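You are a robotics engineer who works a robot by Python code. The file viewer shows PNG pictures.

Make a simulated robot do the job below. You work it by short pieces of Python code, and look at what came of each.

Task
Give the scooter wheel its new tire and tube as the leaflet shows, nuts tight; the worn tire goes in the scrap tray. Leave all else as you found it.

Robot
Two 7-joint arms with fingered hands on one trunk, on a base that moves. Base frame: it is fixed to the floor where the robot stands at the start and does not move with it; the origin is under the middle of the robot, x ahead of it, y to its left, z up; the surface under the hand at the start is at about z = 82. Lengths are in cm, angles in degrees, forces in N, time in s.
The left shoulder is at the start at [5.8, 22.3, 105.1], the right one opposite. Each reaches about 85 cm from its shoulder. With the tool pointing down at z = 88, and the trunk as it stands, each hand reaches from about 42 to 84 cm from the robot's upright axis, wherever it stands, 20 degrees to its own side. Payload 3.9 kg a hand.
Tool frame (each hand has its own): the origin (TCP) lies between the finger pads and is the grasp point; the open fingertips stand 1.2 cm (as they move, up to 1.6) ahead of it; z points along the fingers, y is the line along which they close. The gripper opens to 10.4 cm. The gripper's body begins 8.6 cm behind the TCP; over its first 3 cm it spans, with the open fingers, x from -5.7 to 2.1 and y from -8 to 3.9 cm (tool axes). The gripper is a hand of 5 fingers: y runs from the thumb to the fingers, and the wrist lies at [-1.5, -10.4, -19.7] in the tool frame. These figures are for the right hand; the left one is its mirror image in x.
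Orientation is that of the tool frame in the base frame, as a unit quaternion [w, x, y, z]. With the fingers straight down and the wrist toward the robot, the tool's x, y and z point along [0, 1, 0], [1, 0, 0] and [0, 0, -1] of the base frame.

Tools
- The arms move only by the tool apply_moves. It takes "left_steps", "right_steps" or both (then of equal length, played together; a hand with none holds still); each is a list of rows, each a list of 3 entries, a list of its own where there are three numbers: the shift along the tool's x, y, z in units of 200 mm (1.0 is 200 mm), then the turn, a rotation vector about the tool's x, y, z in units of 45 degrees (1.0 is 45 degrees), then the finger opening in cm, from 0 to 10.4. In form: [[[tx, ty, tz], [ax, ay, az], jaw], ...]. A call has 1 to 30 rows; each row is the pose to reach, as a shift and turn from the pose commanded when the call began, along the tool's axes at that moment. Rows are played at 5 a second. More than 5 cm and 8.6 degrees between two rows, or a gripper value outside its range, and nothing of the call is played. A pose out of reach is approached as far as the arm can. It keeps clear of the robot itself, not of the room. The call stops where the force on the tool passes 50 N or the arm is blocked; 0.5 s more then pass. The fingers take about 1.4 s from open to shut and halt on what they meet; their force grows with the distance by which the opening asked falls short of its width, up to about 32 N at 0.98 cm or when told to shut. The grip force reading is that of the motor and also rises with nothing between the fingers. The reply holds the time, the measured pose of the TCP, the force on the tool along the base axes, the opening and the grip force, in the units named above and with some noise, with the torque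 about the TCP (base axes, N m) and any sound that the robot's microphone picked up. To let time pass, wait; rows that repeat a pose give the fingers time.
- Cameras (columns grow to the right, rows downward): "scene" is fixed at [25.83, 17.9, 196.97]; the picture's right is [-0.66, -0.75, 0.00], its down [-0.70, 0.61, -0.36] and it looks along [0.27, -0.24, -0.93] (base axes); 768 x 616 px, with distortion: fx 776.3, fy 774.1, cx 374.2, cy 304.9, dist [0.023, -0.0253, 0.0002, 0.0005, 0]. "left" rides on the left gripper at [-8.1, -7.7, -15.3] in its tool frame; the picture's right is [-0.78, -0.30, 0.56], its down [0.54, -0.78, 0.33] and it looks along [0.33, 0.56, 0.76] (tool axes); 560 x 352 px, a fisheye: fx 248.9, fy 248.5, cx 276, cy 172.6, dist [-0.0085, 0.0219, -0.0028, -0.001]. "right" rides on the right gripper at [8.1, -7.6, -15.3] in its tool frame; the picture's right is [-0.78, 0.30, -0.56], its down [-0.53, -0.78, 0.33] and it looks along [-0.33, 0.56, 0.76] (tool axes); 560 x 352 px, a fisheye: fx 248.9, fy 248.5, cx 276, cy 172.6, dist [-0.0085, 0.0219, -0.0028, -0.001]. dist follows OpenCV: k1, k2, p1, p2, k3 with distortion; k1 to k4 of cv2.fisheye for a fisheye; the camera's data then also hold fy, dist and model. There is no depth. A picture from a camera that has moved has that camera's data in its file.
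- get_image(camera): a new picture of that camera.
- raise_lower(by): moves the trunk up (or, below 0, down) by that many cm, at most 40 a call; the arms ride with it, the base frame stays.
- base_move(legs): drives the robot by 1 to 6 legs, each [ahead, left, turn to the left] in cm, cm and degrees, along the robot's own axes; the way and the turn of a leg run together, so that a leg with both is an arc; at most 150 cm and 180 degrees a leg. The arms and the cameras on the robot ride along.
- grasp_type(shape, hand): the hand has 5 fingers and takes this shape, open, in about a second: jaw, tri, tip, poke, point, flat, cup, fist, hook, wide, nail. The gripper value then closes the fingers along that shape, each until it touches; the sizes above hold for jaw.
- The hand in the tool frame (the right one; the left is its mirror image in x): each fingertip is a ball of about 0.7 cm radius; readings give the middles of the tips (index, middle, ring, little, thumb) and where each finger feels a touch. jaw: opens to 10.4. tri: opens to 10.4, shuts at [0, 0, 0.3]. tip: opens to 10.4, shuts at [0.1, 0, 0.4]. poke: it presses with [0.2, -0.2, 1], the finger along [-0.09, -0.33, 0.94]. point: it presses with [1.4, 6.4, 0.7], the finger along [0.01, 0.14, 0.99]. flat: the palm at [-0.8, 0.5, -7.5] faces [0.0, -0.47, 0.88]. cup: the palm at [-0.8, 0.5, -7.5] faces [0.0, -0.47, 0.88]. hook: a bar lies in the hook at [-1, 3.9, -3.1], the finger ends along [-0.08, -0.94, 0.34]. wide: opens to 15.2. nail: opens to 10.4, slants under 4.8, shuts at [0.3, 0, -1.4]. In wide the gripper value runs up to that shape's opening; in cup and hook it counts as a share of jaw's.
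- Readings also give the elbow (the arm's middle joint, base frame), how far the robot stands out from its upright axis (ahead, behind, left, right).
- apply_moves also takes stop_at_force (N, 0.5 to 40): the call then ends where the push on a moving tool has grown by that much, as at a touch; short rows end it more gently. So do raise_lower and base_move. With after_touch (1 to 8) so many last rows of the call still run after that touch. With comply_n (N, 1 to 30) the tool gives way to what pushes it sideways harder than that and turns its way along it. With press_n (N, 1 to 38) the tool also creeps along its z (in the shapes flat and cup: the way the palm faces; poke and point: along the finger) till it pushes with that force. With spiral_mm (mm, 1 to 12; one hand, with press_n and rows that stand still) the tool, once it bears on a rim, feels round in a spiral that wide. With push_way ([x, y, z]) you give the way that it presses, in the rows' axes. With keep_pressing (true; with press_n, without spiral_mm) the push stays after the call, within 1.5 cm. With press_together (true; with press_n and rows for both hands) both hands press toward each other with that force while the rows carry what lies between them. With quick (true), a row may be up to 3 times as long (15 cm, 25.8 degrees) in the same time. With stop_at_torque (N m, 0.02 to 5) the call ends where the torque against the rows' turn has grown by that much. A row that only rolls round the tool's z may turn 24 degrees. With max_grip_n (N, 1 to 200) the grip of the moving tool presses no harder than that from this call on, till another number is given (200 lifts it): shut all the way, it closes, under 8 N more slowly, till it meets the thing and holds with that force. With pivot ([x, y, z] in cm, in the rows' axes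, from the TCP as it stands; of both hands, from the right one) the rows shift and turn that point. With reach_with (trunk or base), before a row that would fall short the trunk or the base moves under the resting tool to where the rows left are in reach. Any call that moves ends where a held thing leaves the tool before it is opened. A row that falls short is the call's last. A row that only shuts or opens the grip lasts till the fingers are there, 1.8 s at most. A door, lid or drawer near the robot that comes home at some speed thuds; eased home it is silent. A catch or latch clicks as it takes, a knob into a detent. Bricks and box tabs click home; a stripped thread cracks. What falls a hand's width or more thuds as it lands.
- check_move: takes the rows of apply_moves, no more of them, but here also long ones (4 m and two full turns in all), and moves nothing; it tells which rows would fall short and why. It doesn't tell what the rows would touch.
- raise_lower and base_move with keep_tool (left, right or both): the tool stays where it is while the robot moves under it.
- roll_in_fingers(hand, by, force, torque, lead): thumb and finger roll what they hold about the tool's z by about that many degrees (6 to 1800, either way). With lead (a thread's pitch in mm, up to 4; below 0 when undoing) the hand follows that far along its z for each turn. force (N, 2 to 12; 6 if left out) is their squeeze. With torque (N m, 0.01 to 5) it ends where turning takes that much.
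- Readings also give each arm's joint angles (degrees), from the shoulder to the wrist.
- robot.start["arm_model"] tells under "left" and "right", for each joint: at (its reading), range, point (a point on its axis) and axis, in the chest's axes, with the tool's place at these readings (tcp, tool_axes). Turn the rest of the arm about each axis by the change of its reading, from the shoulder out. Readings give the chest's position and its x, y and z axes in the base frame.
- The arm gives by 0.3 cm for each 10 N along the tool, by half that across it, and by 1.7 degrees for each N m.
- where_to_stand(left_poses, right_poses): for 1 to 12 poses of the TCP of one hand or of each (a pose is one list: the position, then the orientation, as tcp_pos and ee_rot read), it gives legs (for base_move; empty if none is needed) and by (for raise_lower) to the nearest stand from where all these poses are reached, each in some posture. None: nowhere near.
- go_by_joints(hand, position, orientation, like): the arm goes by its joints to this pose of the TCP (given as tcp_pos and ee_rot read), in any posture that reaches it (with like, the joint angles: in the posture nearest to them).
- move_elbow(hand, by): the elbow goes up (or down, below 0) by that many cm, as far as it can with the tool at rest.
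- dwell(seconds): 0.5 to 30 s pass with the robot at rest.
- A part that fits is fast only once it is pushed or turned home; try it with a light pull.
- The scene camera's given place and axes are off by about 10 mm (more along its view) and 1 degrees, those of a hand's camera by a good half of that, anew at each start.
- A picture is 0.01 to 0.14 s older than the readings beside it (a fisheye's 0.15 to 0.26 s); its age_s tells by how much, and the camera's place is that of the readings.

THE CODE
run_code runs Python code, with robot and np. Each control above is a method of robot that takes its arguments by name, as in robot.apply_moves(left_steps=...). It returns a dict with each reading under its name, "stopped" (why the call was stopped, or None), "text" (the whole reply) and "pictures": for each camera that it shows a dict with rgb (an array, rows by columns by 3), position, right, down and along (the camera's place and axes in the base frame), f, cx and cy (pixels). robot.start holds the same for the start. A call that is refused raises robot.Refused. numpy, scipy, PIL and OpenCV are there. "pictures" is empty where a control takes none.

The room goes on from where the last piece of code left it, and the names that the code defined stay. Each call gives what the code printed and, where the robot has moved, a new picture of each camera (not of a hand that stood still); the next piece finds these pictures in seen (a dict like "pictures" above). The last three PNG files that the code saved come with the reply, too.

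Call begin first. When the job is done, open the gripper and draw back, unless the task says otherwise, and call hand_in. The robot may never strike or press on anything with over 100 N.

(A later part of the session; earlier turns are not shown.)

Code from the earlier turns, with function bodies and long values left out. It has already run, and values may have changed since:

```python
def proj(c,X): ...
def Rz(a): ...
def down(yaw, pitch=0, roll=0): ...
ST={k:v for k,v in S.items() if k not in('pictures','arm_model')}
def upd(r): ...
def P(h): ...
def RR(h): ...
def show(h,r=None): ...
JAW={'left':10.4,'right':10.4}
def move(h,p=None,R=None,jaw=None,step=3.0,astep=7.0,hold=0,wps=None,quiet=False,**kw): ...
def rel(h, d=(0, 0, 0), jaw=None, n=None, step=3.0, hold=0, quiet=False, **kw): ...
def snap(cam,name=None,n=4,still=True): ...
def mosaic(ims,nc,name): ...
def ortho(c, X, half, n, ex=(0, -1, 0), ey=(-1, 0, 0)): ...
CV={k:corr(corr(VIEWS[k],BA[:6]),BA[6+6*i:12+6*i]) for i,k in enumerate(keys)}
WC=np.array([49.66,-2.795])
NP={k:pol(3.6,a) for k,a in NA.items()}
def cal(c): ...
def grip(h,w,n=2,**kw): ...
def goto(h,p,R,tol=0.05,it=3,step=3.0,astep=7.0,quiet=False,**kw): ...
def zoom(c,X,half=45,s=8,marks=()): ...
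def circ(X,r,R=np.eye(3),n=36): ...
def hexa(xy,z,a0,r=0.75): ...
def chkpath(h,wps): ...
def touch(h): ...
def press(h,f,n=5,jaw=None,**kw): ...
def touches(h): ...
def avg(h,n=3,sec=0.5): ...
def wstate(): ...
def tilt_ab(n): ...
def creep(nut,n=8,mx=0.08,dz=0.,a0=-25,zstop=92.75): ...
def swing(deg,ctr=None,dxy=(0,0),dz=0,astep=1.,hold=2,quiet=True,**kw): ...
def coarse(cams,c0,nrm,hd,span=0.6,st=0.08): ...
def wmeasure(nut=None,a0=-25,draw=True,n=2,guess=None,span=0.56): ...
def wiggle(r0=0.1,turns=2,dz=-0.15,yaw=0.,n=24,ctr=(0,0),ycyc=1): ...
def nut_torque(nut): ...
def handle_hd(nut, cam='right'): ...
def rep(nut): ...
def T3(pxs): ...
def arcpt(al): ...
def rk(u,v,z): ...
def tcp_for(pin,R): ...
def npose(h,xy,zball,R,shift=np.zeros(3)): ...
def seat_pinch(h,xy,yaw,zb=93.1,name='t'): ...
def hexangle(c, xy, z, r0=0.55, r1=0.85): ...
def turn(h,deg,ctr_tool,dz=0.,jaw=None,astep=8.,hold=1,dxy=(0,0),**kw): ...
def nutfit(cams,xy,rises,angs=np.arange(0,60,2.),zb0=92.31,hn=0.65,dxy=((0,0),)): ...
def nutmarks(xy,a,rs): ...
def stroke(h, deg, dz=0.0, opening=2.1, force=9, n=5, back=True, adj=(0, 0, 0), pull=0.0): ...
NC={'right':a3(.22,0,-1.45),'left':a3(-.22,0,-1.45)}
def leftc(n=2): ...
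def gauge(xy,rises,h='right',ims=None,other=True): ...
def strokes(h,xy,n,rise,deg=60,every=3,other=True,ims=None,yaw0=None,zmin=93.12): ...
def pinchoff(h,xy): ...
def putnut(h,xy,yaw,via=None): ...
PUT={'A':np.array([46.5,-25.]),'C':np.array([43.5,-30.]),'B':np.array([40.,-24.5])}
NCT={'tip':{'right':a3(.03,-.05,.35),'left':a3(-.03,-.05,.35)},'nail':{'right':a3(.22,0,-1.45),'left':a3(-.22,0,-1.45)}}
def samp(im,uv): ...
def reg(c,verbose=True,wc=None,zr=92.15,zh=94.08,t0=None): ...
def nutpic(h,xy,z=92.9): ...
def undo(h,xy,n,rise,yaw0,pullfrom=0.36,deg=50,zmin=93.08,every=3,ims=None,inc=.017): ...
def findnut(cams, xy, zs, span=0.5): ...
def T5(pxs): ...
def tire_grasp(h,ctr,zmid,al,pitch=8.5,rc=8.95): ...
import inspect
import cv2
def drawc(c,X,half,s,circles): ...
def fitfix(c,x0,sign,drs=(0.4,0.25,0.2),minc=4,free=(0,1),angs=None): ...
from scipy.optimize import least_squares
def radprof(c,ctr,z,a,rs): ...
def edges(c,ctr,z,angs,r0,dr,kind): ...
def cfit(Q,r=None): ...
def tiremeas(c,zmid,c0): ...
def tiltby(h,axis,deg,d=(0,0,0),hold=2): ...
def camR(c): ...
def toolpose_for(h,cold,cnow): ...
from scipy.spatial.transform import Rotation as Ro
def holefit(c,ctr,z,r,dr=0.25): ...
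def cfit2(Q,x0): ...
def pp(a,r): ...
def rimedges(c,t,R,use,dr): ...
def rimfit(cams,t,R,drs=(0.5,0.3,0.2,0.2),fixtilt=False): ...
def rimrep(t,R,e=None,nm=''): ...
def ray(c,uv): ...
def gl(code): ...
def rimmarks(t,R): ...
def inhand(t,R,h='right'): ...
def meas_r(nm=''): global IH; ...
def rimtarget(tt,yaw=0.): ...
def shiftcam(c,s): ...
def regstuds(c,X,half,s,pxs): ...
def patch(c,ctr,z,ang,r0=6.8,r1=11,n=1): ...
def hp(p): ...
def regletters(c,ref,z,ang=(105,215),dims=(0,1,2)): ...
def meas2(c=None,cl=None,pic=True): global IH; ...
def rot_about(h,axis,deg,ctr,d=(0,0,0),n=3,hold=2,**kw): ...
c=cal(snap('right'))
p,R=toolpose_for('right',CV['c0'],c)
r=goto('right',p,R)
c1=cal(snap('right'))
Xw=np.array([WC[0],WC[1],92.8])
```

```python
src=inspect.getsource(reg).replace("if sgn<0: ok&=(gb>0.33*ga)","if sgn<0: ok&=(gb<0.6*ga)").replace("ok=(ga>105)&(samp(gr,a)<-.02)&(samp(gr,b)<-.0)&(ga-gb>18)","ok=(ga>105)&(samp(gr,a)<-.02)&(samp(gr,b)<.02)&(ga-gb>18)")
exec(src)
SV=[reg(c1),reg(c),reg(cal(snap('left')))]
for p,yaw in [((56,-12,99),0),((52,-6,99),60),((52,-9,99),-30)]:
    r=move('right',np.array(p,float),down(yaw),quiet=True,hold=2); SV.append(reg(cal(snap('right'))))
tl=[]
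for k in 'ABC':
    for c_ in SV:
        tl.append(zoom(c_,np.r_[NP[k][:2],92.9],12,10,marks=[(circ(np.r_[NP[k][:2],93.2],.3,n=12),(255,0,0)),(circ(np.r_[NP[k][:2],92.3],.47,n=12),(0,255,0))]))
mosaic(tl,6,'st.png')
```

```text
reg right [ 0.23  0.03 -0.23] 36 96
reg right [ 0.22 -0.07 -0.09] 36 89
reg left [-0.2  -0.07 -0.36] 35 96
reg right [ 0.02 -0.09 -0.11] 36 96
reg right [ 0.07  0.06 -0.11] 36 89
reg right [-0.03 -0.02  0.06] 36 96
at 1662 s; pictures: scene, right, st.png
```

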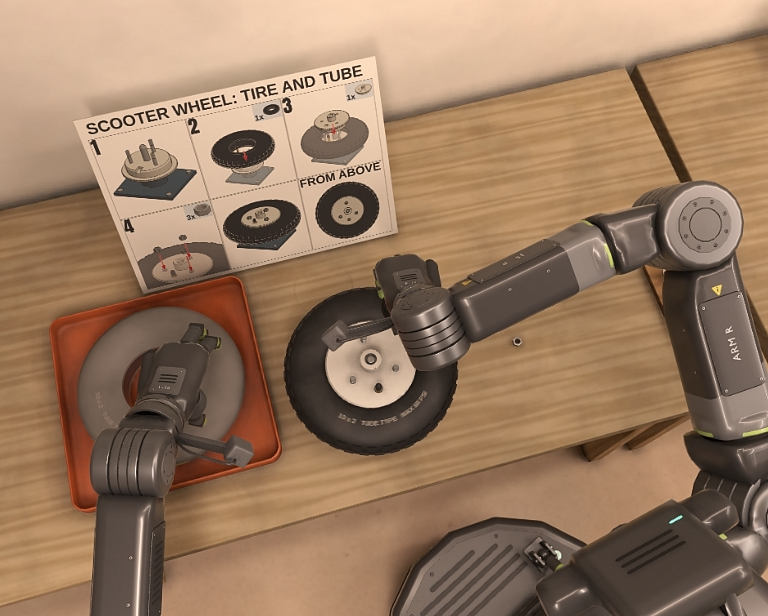

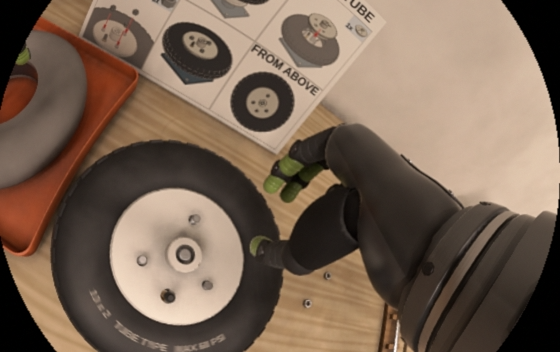

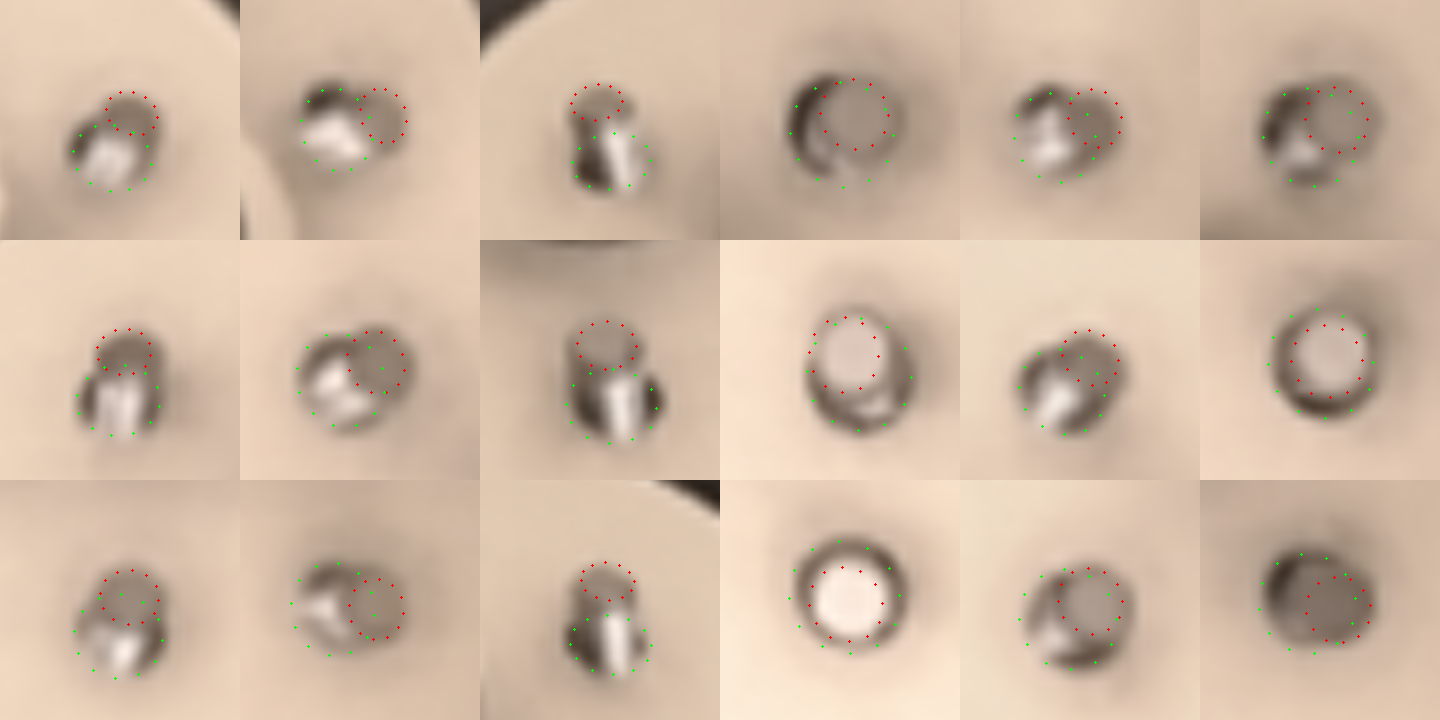

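```python
r=move('right',np.array([48,-25,97.]),down(45))
upd(robot.grasp_type(shape='nail',hand='right')); NC['right']=np.array([.27,-.02,-1.45])
grip('right',2.5,3)
R=down(60); r=move('right',npose('right',PUT['A'],86.5,R),R,hold=2)
c=cal(snap('right'))
NUTS={}
for k in 'ABC':
    try:
        xx,a=findnut([c],PUT[k] if k!='C' else np.array([43.7,-30]),82.0); NUTS[k]=(xx,a); print(k,xx,a)
    except Exception as e: print(k,e)
mosaic([zoom(c,np.r_[NUTS[k][0][:2],82.6],20,8,marks=[(hexa(NUTS[k][0][:2],82.65,NUTS[k][1]),(255,0,0))]) for k in NUTS],3,'n.png')
print(ST['right_fingertips'])
```

```text
right p [ 47.97 -24.92  97.07] yaw 45.1 z [-0.  0. -1.] F [-0.2 -0.1 -0.8] T [ 0.   -0.05  0.03] w 3.55 gf 0.0 stop: None
right p [ 46.62 -25.42  84.9 ] yaw 59.7 z [-0. -0. -1.] F [-0.3 -0.9 -0.4] T [ 0.01  0.   -0.01] w 2.5 gf 0.0 stop: None
A [ 46.33 -24.9   82.65   0.41] 2.0
B [ 39.96 -24.32  82.65   0.42] 34.0
C [ 43.64 -29.85  82.65   0.43] 46.0
[[0.29, 2.01, -1.41], [-0.91, -0.41, -4.73], [-2.45, -0.65, -5.59], [-3.58, -0.85, -6.23], [0.2, -1.99, -1.45]]
at 1671 s; pictures: scene, right, n.png
```

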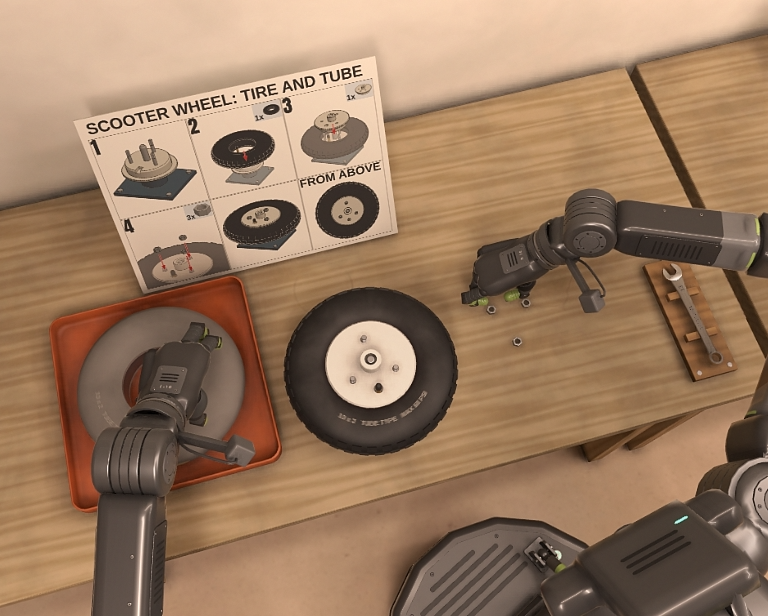

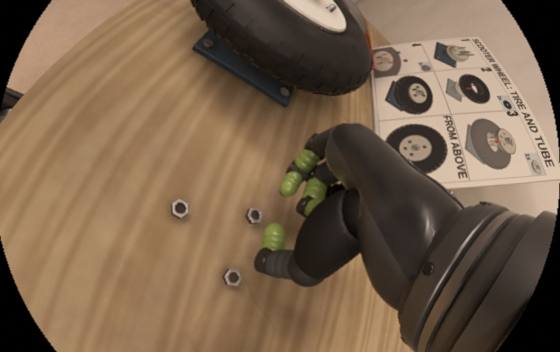

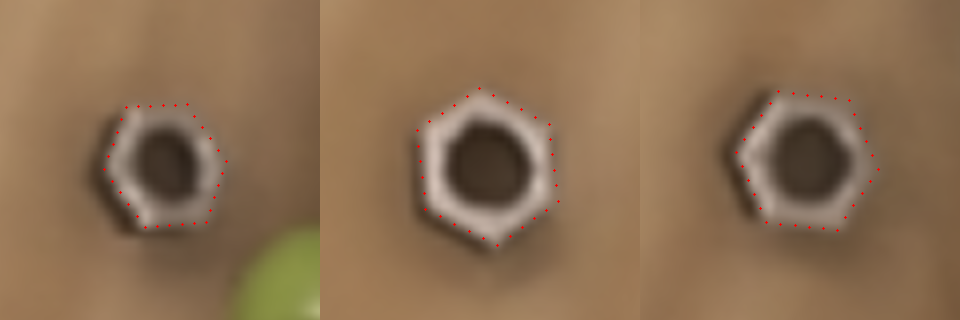

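```python
def nut_straddle(h,xy,zs=82.0,yaw0=45):
    c=cal(snap(h,n=2)); xx,a=findnut([c],xy,zs)
    yaw=a+30+60*np.round((yaw0-a-30)/60); R=down(yaw)
    r=move(h,npose(h,xx[:2],zs+3.0,R),R,hold=3,quiet=True)
    c=cal(snap(h,n=2)); xx,a2=findnut([c],xx[:2],zs); print('nut',xx,a,a2,'yaw',yaw)
    r=move(h,npose(h,xx[:2],zs+1.8,R),R,step=.5,hold=2,quiet=True)
    c=cal(snap(h,n=2)); xx,a2=findnut([c],xx[:2],zs); d=xx[:2]-(P(h)+RR(h)@NC[h])[:2]; print('nut',xx,a2,'d',d)
    r=rel(h,np.r_[d,-0.7],step=.35,quiet=True)
    press(h,2.5,5)
    c=cal(snap(h,n=3)); pc=P(h)+RR(h)@NC[h]; zt=pc[2]-0.8
    xx,a2=findnut([c],xx[:2],zt); d=xx[:2]-pc[:2]; print('pinch',pc,'nut',xx,a2,'d tool',RR(h).T@np.r_[d,0])
    return c,xx,a2,d
c,xx,a2,d=nut_straddle('right',NUTS['A'][0][:2],yaw0=40)
mosaic([zoom(c,xx[:3],35,10,marks=[(hexa(xx[:2],xx[2],a2),(255,0,0))])],1,'n.png')
```

```text
nut [ 46.36 -25.05  82.65   0.42] 2.0 56.0 yaw 32.0
nut [ 46.32 -25.06  82.65   0.41] 2.0 d [ 0.08 -0.01]
right p [ 46.58 -25.14  81.33] yaw 31.7 z [ 0. -0. -1.] F [-0.7  0.2  3. ] T [ 0.07 -0.04  0.01] w 2.48 gf 0.0 stop: None
right_touch: [[0.64, 1.46, -0.7], -, -, -, -]
pinch [ 46.42 -24.92  82.78] nut [ 46.27 -24.99  82.63   0.43] 58.0 d tool [ 0.02 -0.17  0.  ]
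at 1676 s; pictures: scene, right, n.png
```

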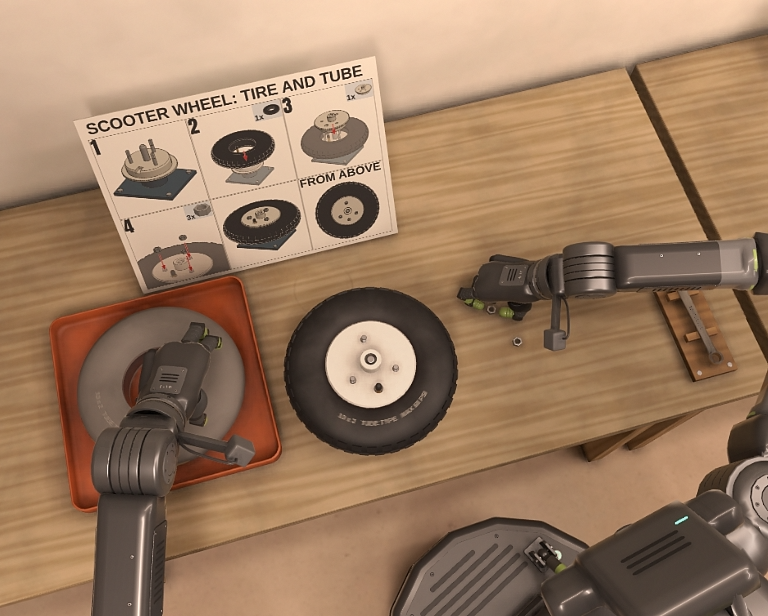

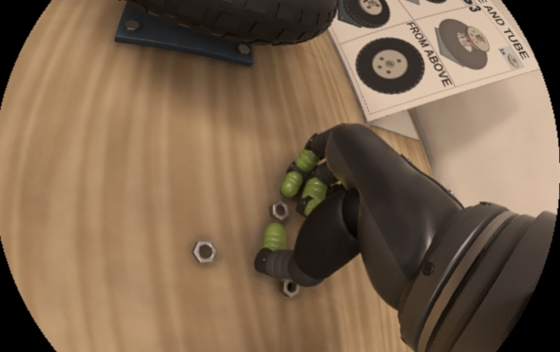

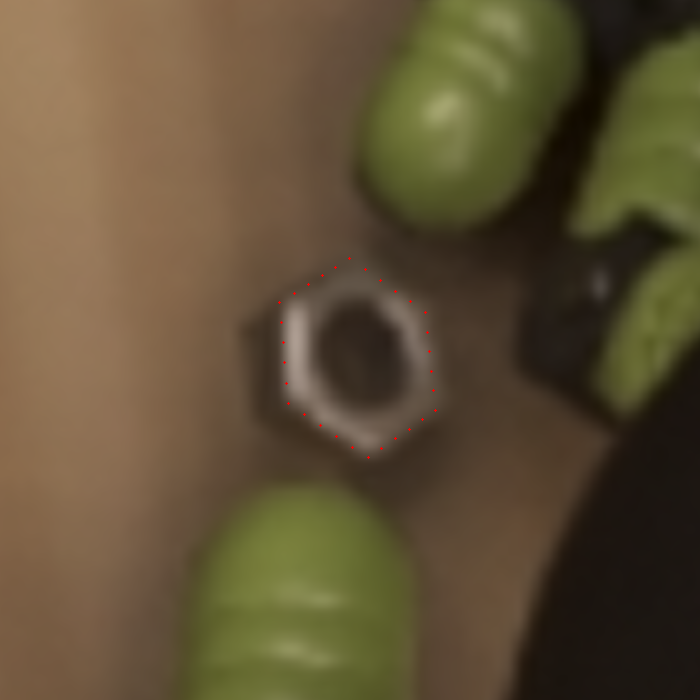

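```python
press('right',2.5,6,jaw=0,max_grip_n=5)
c0=cal(snap('right',n=3)); print(ST['right_fingertips'])
rel('right',(0,0,2.4),step=0.8,hold=2); print(touches('right'),ST['right_fingertips'])
c1=cal(snap('right',n=3))
pc=lambda c,h='right': c['tcp']+c['R']@NC[h]
mosaic([zoom(c0,pc(c0),30,10),zoom(c1,pc(c1),30,10)],2,'n.png')
```

```text
right p [ 46.6  -25.17  81.37] yaw 31.7 z [ 0. -0. -1.] F [-0.1 -0.6  3.3] T [0.05 0.01 0.05] w 0.91 gf 4.6 stop: None
right_touch: [[0.33, 0.69, -0.99], -, -, -, [0.25, -0.76, -1.18]]
[[0.28, 0.95, -1.48], [-0.82, -0.37, -5.47], [-2.56, -0.62, -6.22], [-3.63, -0.69, -6.79], [0.36, -1.33, -1.43]]
right p [ 46.63 -25.23  83.66] yaw 31.7 z [-0. -0. -1.] F [ 0.5 -0.4 -0.1] T [ 0.01 -0.04 -0.02] w 0.83 gf 5.2 stop: None
[array([ 0.22,  0.52, -1.1 ]), None, None, None, array([ 0.19, -0.72, -1.21])] [[0.28, 0.95, -1.48], [-0.91, -0.29, -5.69], [-2.54, -0.54, -6.33], [-3.69, -0.67, -6.86], [0.36, -1.33, -1.43]]
at 1679 s; pictures: scene, right, n.png
```

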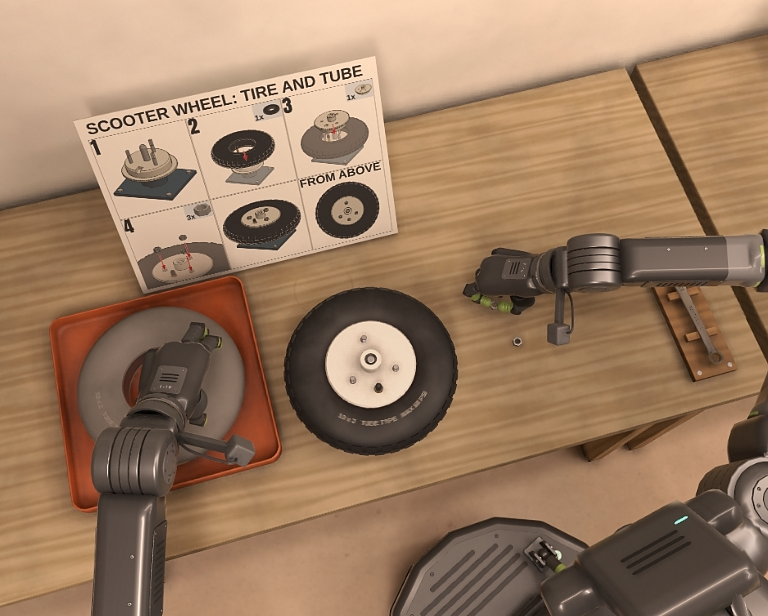

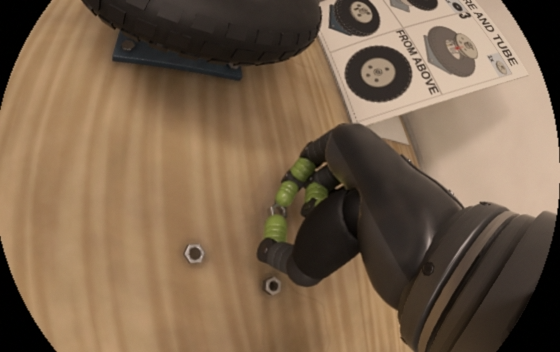

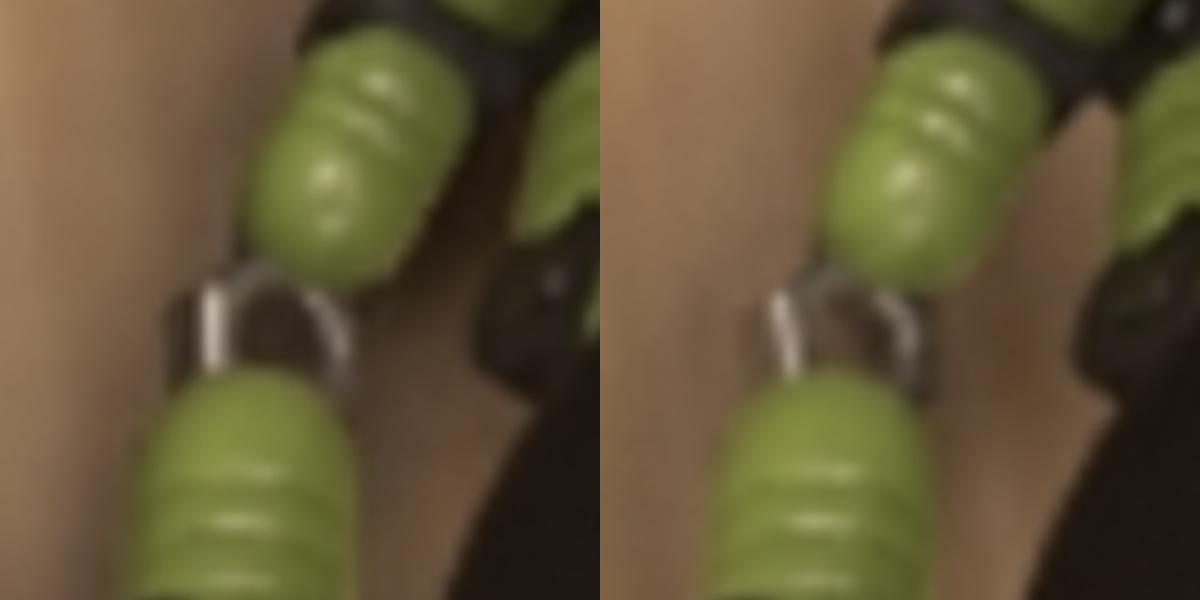

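```python
R=down(60)
r=move('right',wps=[(P('right')+[0,0,12],RR('right')),(npose('right',NP['A'],97.5,R),R)],step=2.5,hold=1)
print(touches('right'))
upd(robot.grasp_type(shape='fist',hand='left'))
Rl=down(-47,42); pl=np.array([64.7,1.5,97.0])
print(chkpath('left',[(np.array([64,8,100.]),down(-47,30)),(pl,Rl)]))
```

```text
right p [52.99 -4.47 95.97] yaw 60.0 z [-0.  0. -1.] F [-0.1 -0.5  0. ] T [ 0.01  0.02 -0.04] w 0.88 gf 5.3 stop: None
[array([ 0.  ,  0.49, -1.07]), None, None, None, array([ 0.16, -0.82, -1.17])]
(3, 'every row is in reach\nleft fingertips at the last pose, as now bent (base frame): [[61.4, 4.0, 100.9], [62.6, 5.0, 100.3], [63.2, 6.4, 100.6], [63.9, 7.4, 100.9], [63.2, -0.3, 99.9]]')
at 1685 s; pictures: scene, right, left
```

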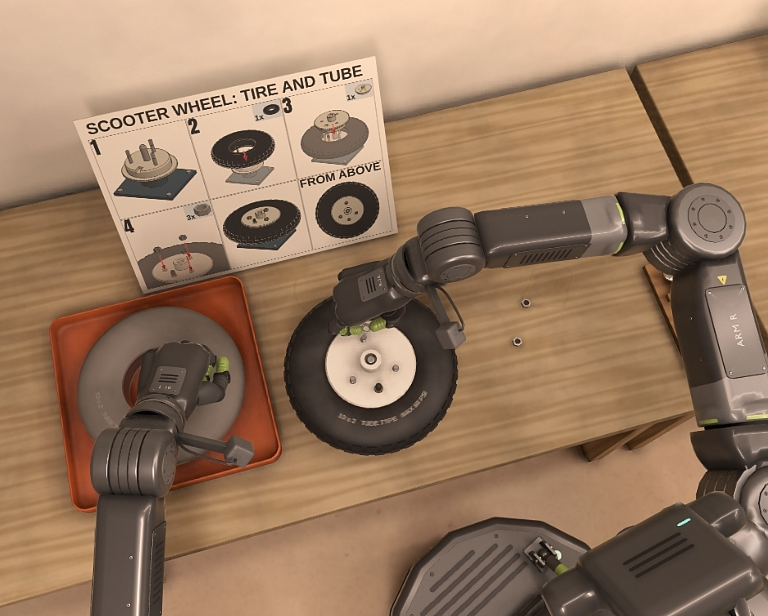

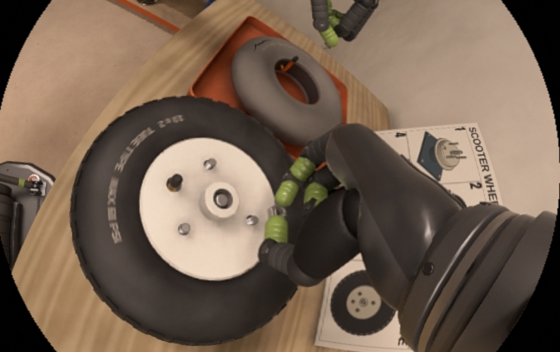

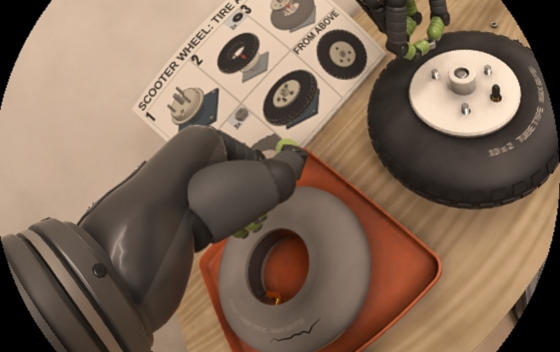

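```python
r=move('left',np.array([64,9,100.]),down(-47,35),step=2,astep=5)
r=move('left',pl,Rl,step=1.5,astep=4,stop_at_force=5,hold=1)
print(ST['left_joint angles'],ST['left_elbow'])
cl=reg(cal(snap('left',n=3))); cr=reg(cal(snap('right',n=3)))
print(cl['position'])
X=P('right')+RR('right')@NC['right']
mosaic([zoom(cl,X,50,6),zoom(cr,X,30,10)],2,'n.png')
```

```text
left p [63.84  8.63 99.91] yaw -47.1 z [ 0.39 -0.42 -0.82] F [ 1.   0.6 -0.4] T [-0.02  0.    0.  ] w 0.0 gf 0.1 stop: None
left p [64.81  1.52 97.2 ] yaw -47.0 z [ 0.46 -0.49 -0.74] F [ 0.3 -0.3 -0.8] T [ 0.    0.04 -0.01] w 0.0 gf 0.1 stop: None
[81.6, 36.4, -67.6, 93.2, 62.7, -24.0, 13.7] [31.91, 40.37, 99.18]
reg left [-0.12 -0.01 -0.13] 33 50
reg right [ 0.06  0.02 -0.15] 36 82
[ 48.43   7.67 103.44]
at 1691 s; pictures: scene, left, n.png
```

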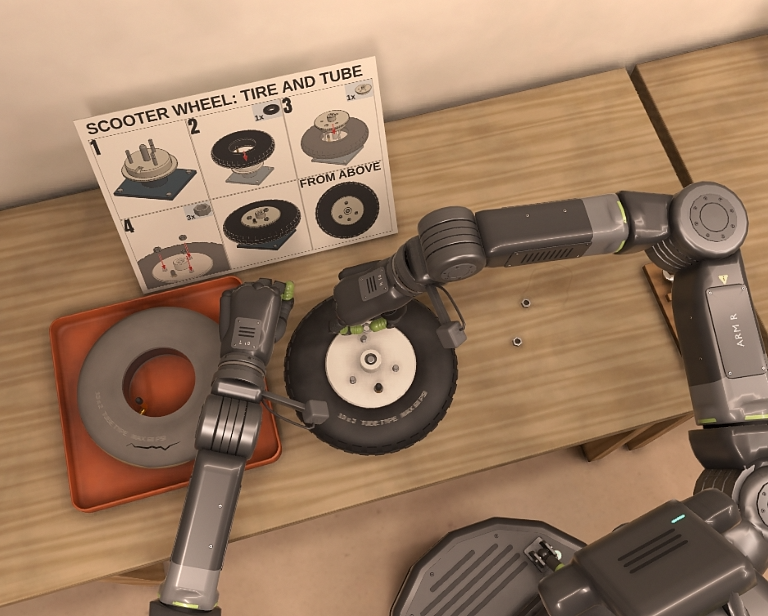

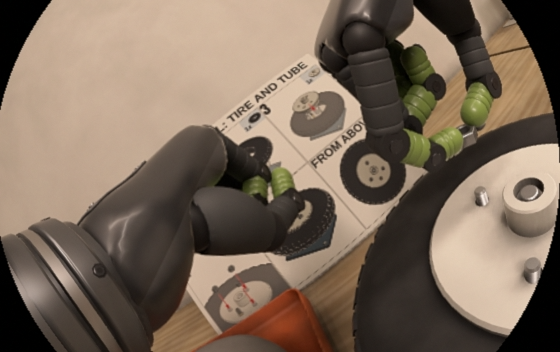

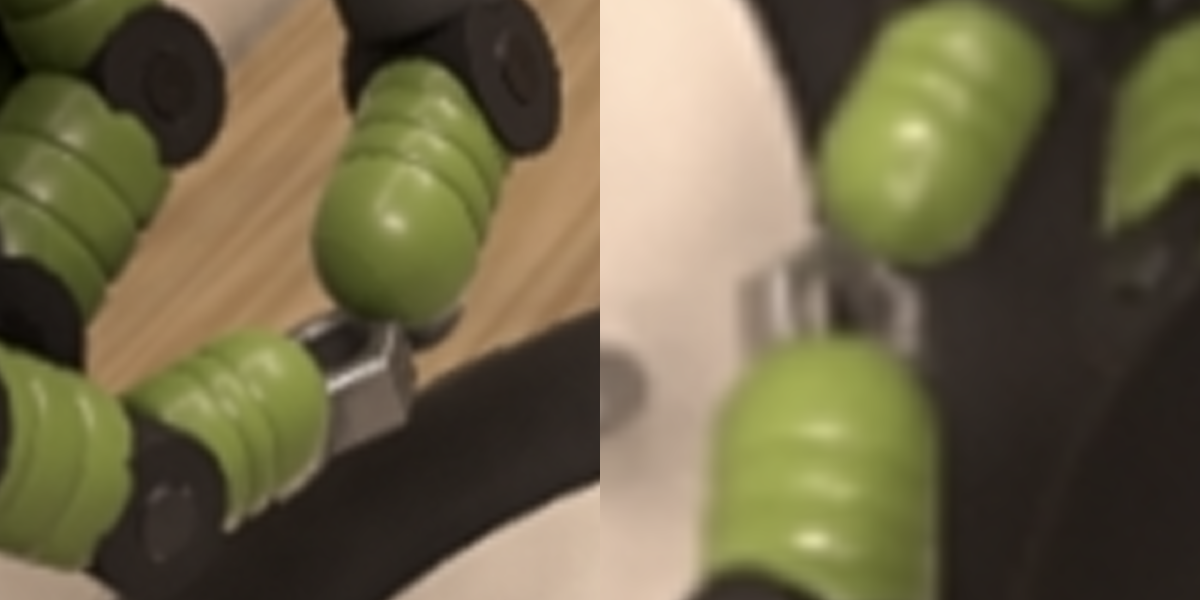

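```python
def nutV(t,R,hn=0.65,r=0.75):
    top=np.array([[*pp(60*i,r),hn/2] for i in range(6)]); bot=top*[1,1,-1]
    return top@R.T+t,bot@R.T+t
def vcam(c,X,half,n):
    # undistorted upright virtual view centred on X; half = half width in cm at X
    o=np.array(c['position']); w=X-o; dist=np.linalg.norm(w); w=w/dist
    ex=np.cross(w,[0,0,1.]); ex/=np.linalg.norm(ex); ey=np.cross(w,ex)
    im=ortho(c,X,half,n,ex,ey)
    def to(Q):
        Q=np.array(Q,float).reshape(-1,3)-o; s=dist/(Q@w); return np.c_[(Q@ex)*s,(Q@ey)*s]/(2*half)*n+n/2-.5
    def frm(px):
        px=(np.array(px,float)+.5-n/2)/n*2*half; return proj(c,X+px[0]*ex+px[1]*ey)
    return im.copy(),to,frm
def drawnut(im,to,t,R,col=(255,0,0)):
    top,bot=nutV(t,R); T=to(top);B=to(bot)
    def L(a,b,c_): cv2.line(im,tuple(np.round(a*4).astype(int)),tuple(np.round(b*4).astype(int)),c_,1,cv2.LINE_AA,2)
    for i in range(6): L(T[i],T[(i+1)%6],col); L(B[i],B[(i+1)%6],(255,255,0)); L(T[i],B[i],(0,200,255))
    for v in to(np.array([[*pp(a,.42),.325] for a in range(0,360,20)])@R.T+t): cv2.circle(im,tuple(np.round(v).astype(int)),1,col,-1)
    return im
def studmarks(im,to,k):
    for v in to(circ(np.r_[NP[k][:2],93.2],.33,n=18)): cv2.circle(im,tuple(np.round(v).astype(int)),1,(0,255,0),-1)
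    return im
def nutviews(cams,t,R,half=1.5,n=480,X=None,k=None,name='n.png',gain=1.5):
    X=t if X is None else X; raw=[];ov=[];fr=[]
    for c in cams:
        im,to,frm=vcam(c,X,half,n); im=np.clip(im.astype(float)*gain,0,255).astype(np.uint8); raw.append(im.copy()); o=drawnut(im,to,t,R)
        if k: studmarks(o,to,k)
        ov.append(o); fr.append(frm)
    mosaic(raw+ov,len(cams),name); return fr
tn=P('right')+cr['shift']+RR('right')@np.array([.2,-.1,-1.0]); Rn=Rz(60+30)
fr=nutviews([cl,cr],tn,Rn,n=560)
print(tn)
```

```text
[52.86 -4.75 96.94]
at 1691 s; pictures: n.png
```

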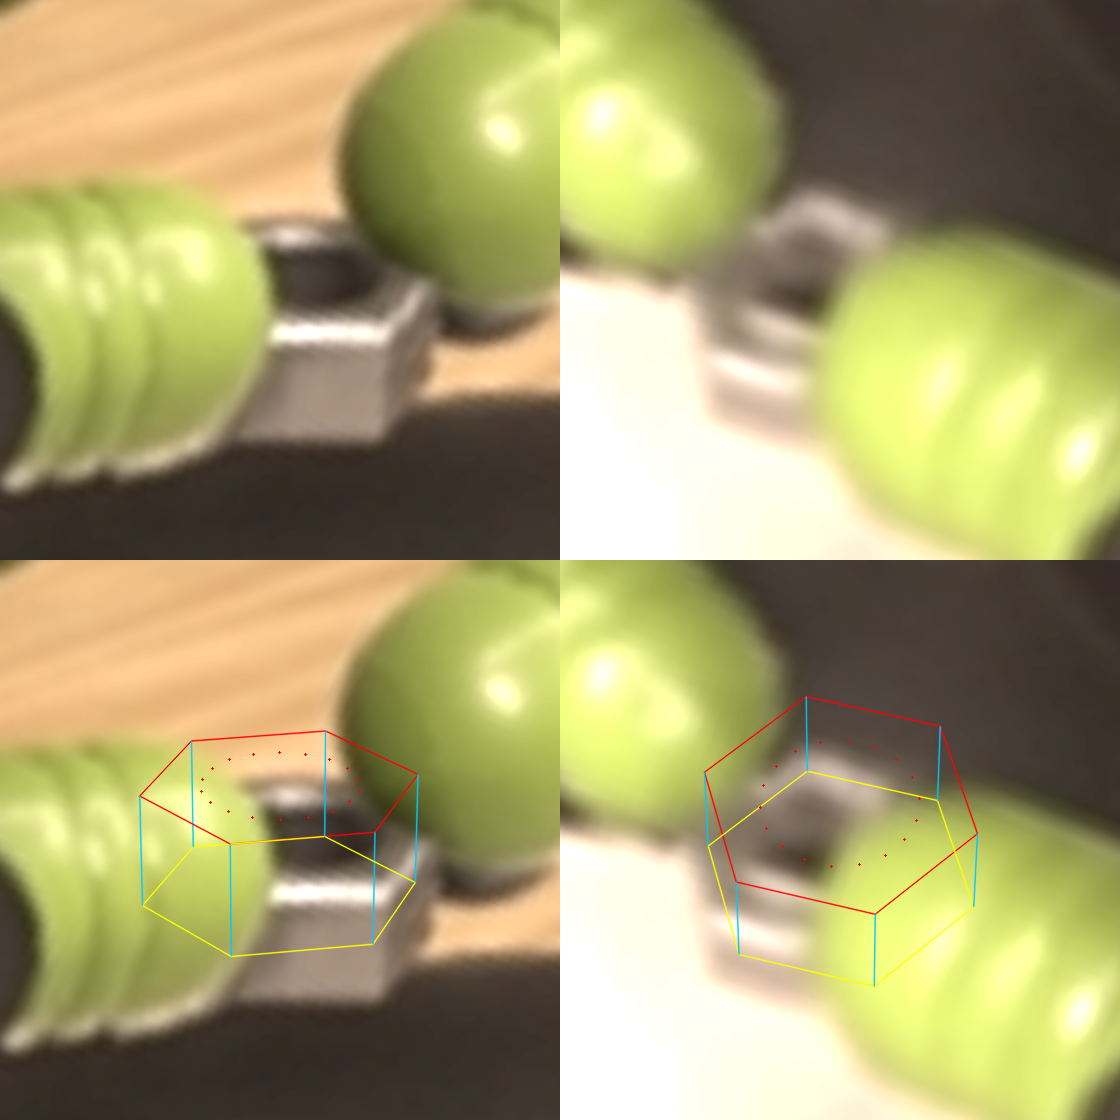

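```python
def nutpts(cams,fr,t,R,pairs):
    # pairs: (cam index, model px, seen px); the model vertex nearest to model px is used
    obs=[]
    top,bot=nutV(t,R); Vs=np.r_[top,bot]
    for ci,mp,sp in pairs:
        k=np.argmin(np.linalg.norm(proj(cams[ci],Vs)-fr[ci](mp),axis=1)); obs.append((ci,k,fr[ci](sp)))
    def f(v):
        Rn=Ro.from_rotvec(v[3:]).as_matrix()@R; Vn=np.r_[nutV(t+v[:3],Rn)]
        return np.r_[np.concatenate([proj(cams[ci],Vn[k])-uv for ci,k,uv in obs]),v[3:]*0.5]
    s=least_squares(f,np.zeros(6)); Rn=Ro.from_rotvec(s.x[3:]).as_matrix()@R
    print('t',t+s.x[:3],'tilt',np.degrees(Rn[:2,2]),'corner',np.degrees(np.arctan2(Rn[1,0],Rn[0,0]))%60,'res',np.round(s.fun[:-3],1))
    return t+s.x[:3],Rn
tn2,Rn2=nutpts([cl,cr],fr,tn,Rn,[(0,(375,272),(386,328)),(0,(373,384),(384,440)),(0,(418,214),(437,278)),(0,(415,323),(434,380)),(1,(247,137),(255,186)),(1,(145,212),(128,275)),(1,(177,322),(148,348)),(1,(179,394),(153,415))])
fr=nutviews([cl,cr],tn2,Rn2,n=560,gain=1.2)
NIH=(RR('right').T@(tn2-cr['shift']-P('right')),RR('right').T@Rn2); print(NIH)
```

```text
t [52.73 -4.7  96.65] tilt [ 1.77 -1.04] corner 24.224986063190187 res [-0.3  0.3 -0.   0.2 -0.1 -0.5  0.4  0.  -0.2 -0.7  2.  -0.2 -0.6  0.6 -1.2  0.4]
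(array([ 0.34, -0.12, -0.71]), array([[ 0.41,  0.91, -0.03],
       [ 0.91, -0.41,  0.  ],
       [-0.01, -0.03, -1.  ]]))
at 1691 s; pictures: n.png
```

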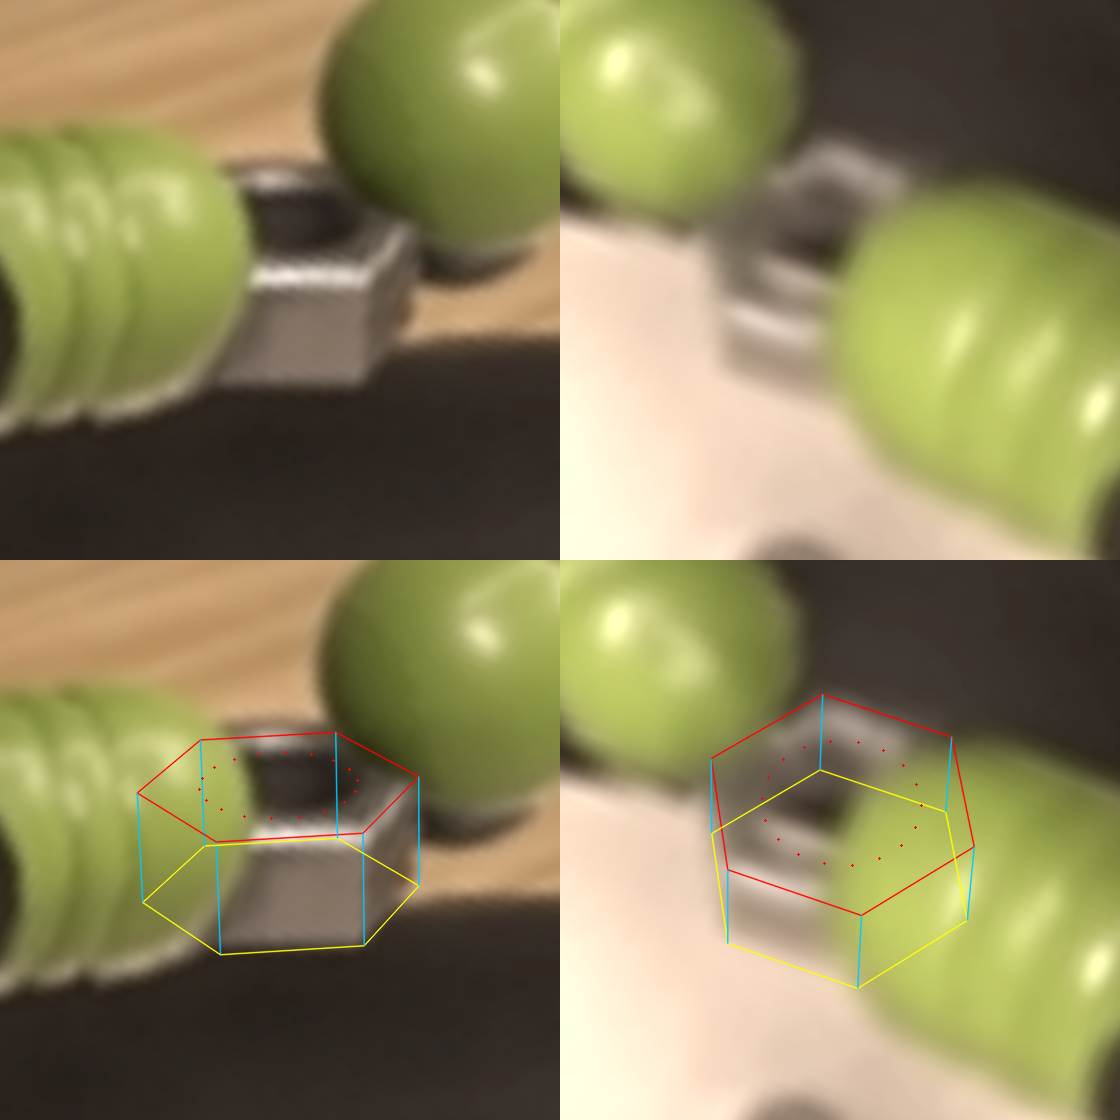

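```python
def nutnow(h,c): return P(h)+c['shift']+RR(h)@NIH[0], RR(h)@NIH[1]
tgt=np.r_[NP['A'][:2],94.9]
rel('right',tgt-tn2,step=0.5,hold=2)
cr=reg(cal(snap('right',n=3))); tn,Rn=nutnow('right',cr); print(tn)
tgt=np.r_[NP['A'][:2],94.05]
rel('right',tgt-tn,step=0.3,hold=2)
cl=reg(cal(snap('left',n=3))); cr=reg(cal(snap('right',n=3))); tn,Rn=nutnow('right',cr); print(tn,tn-tgt)
fr=nutviews([cl,cr],tn,Rn,n=560,gain=1.1,X=np.r_[NP['A'][:2],93.5],k='A')
```

```text
right p [53.23 -4.04 94.18] yaw 60.0 z [-0.  0. -1.] F [-0.4  0.   0.6] T [ 0.01  0.02 -0.02] w 0.72 gf 5.0 stop: None
reg right [-0.01  0.08 -0.12] 36 76
[52.87 -3.89 94.77]
right p [53.3  -4.33 93.43] yaw 60.0 z [-0.  0. -1.] F [ 0.1  0.3 -0.3] T [ 0.02 -0.02  0.  ] w 0.68 gf 5.1 stop: None
reg left [-0.09 -0.01 -0.15] 32 34
reg right [-0.02 -0.02 -0.03] 36 76
[52.93 -4.29 94.11] [-0.    0.02  0.06]
at 1694 s; pictures: scene, right, n.png
```

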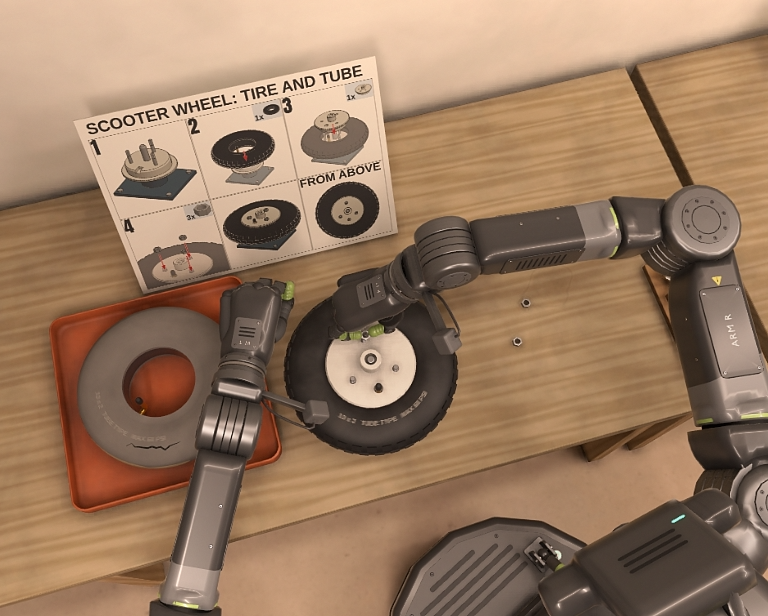

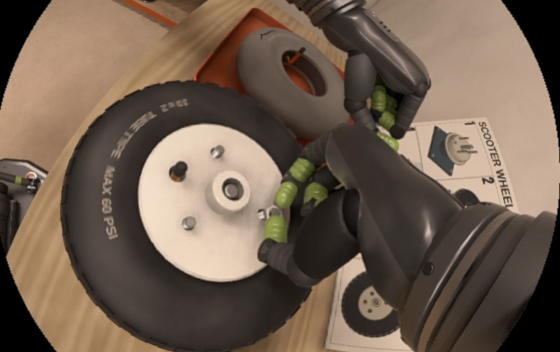

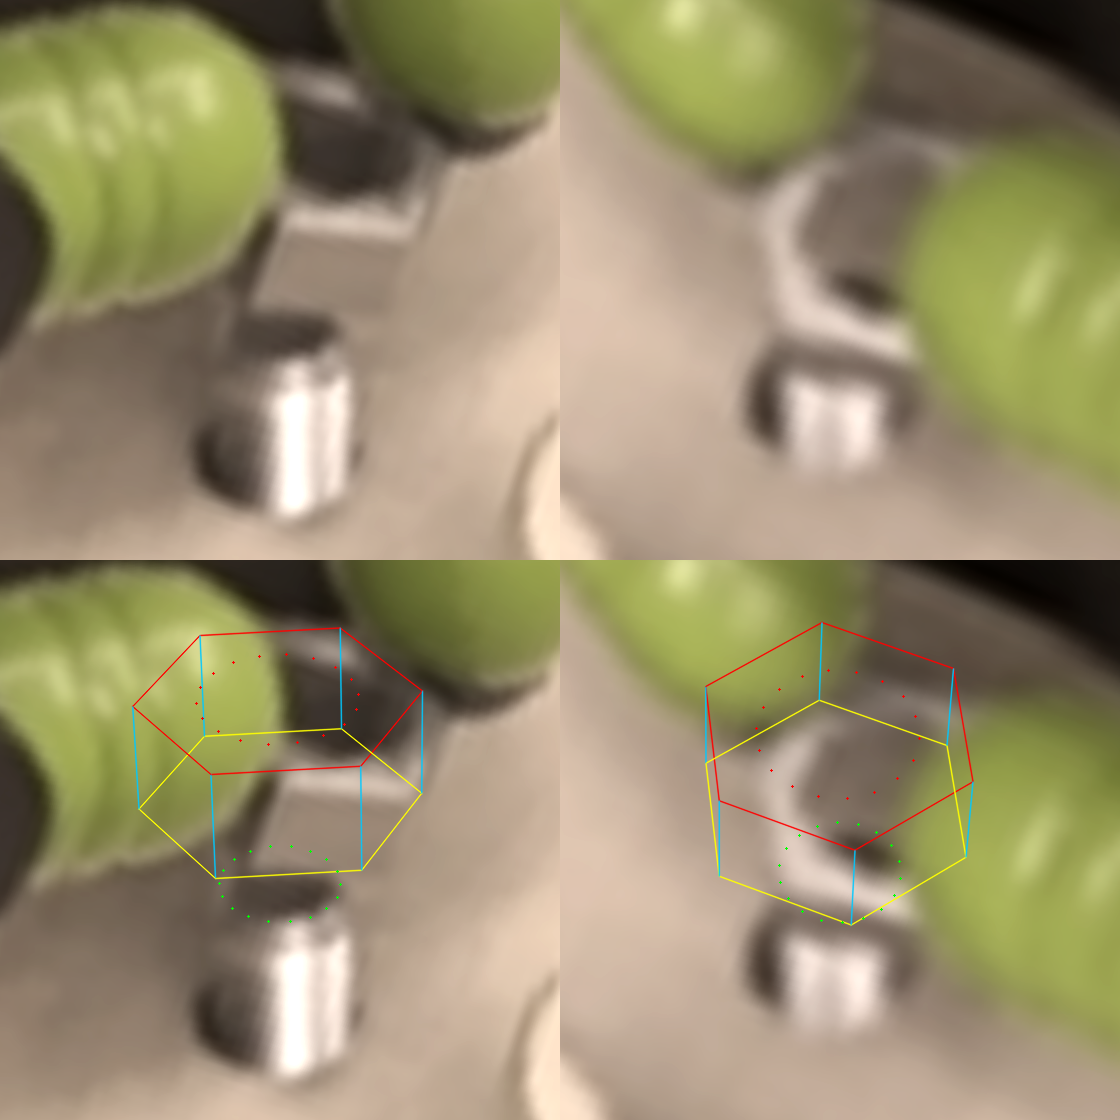

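```python
tn2,Rn2=nutpts([cl,cr],fr,tn,Rn,[(0,(211,214),(283,208)),(0,(361,206),(415,230)),(0,(216,318),(245,305)),(0,(362,310),(388,325)),(0,(422,130),(452,150)),(1,(147,126),(197,205)),(1,(159,241),(222,330)),(1,(295,290),(360,372)),(1,(262,62),(305,120))])
fr=nutviews([cl,cr],tn2,Rn2,n=560,gain=1.1,X=np.r_[NP['A'][:2],93.5],k='A')
print(touches('right'),ST['right_fingertips'],RR('right').T@(tn2-cr['shift']-P('right')),RR('right').T@Rn2[:,2])
print('bottom centre',tn2-Rn2[:,2]*.325,NP['A'])
```

```text
t [52.86 -4.63 93.89] tilt [-13.5   -4.15] corner 30.221657473911407 res [-0.2  0.5  0.2 -0.4  0.4  0.2 -0.4 -0.2  1.   0.3  0.5 -0.2  0.1  0.3  0.1  0.4  0.7 -0.4]
[array([-0.01,  0.44, -0.81]), None, None, None, array([ 0.  , -0.93, -0.72])] [[0.29, 0.82, -1.26], [-0.91, -0.29, -5.69], [-2.45, -0.43, -6.37], [-3.69, -0.67, -6.86], [0.36, -1.39, -1.4]] [ 0.23 -0.45 -0.5 ] [ 0.17 -0.18 -0.97]
bottom centre [52.93 -4.6  93.58] [52.93 -4.31]
at 1694 s; pictures: n.png
```

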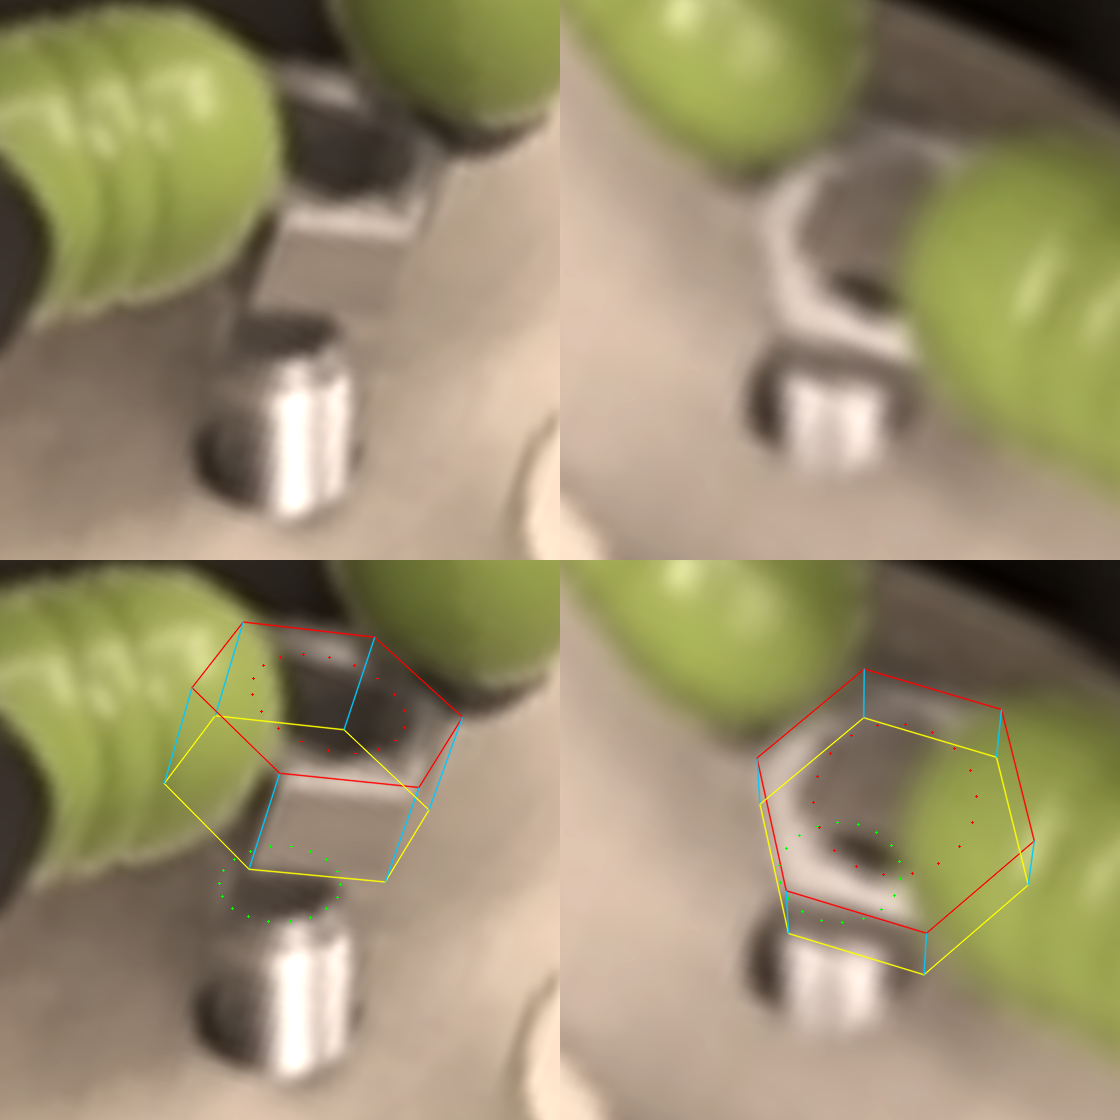

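```python
def relpath(h,ds,**kw):
    R=RR(h); rows=[[[float(x) for x in R.T@np.array(d,float)/20],[0,0,0],float(JAW[h])] for d in ds]
    r=upd(robot.apply_moves(**{h+'_steps':rows},**kw)); show(h); return r
r=relpath('right',[(0.02,0.33,0),(0.02,0.33,-0.15),(0.02,0.33,-0.35),(0.02,0.33,-0.55),(0.02,0.33,-0.55)])
cl=cal(snap('left',n=2)); cr=cal(snap('right',n=2)); cl=reg(cl); cr=reg(cr)
print(touches('right'))
tn=tn2+np.array([0,.29,-.55]); Rn=Rn2
fr=nutviews([cl,cr],tn,Rn,n=560,gain=1.1,X=np.r_[NP['A'][:2],93.3],k='A')
```

```text
right p [53.28 -4.17 92.99] yaw 60.0 z [-0.  0. -1.] F [-0.2 -1.2  1.4] T [-0.02  0.01  0.  ] w 0.69 gf 4.8 stop: None
reg left [-0.08 -0.   -0.16] 33 31
reg right [-0.01  0.12 -0.17] 35 78
[array([ 0.06,  0.49, -0.78]), None, None, None, array([-0.01, -0.75, -0.74])]
at 1695 s; pictures: scene, right, n.png
```

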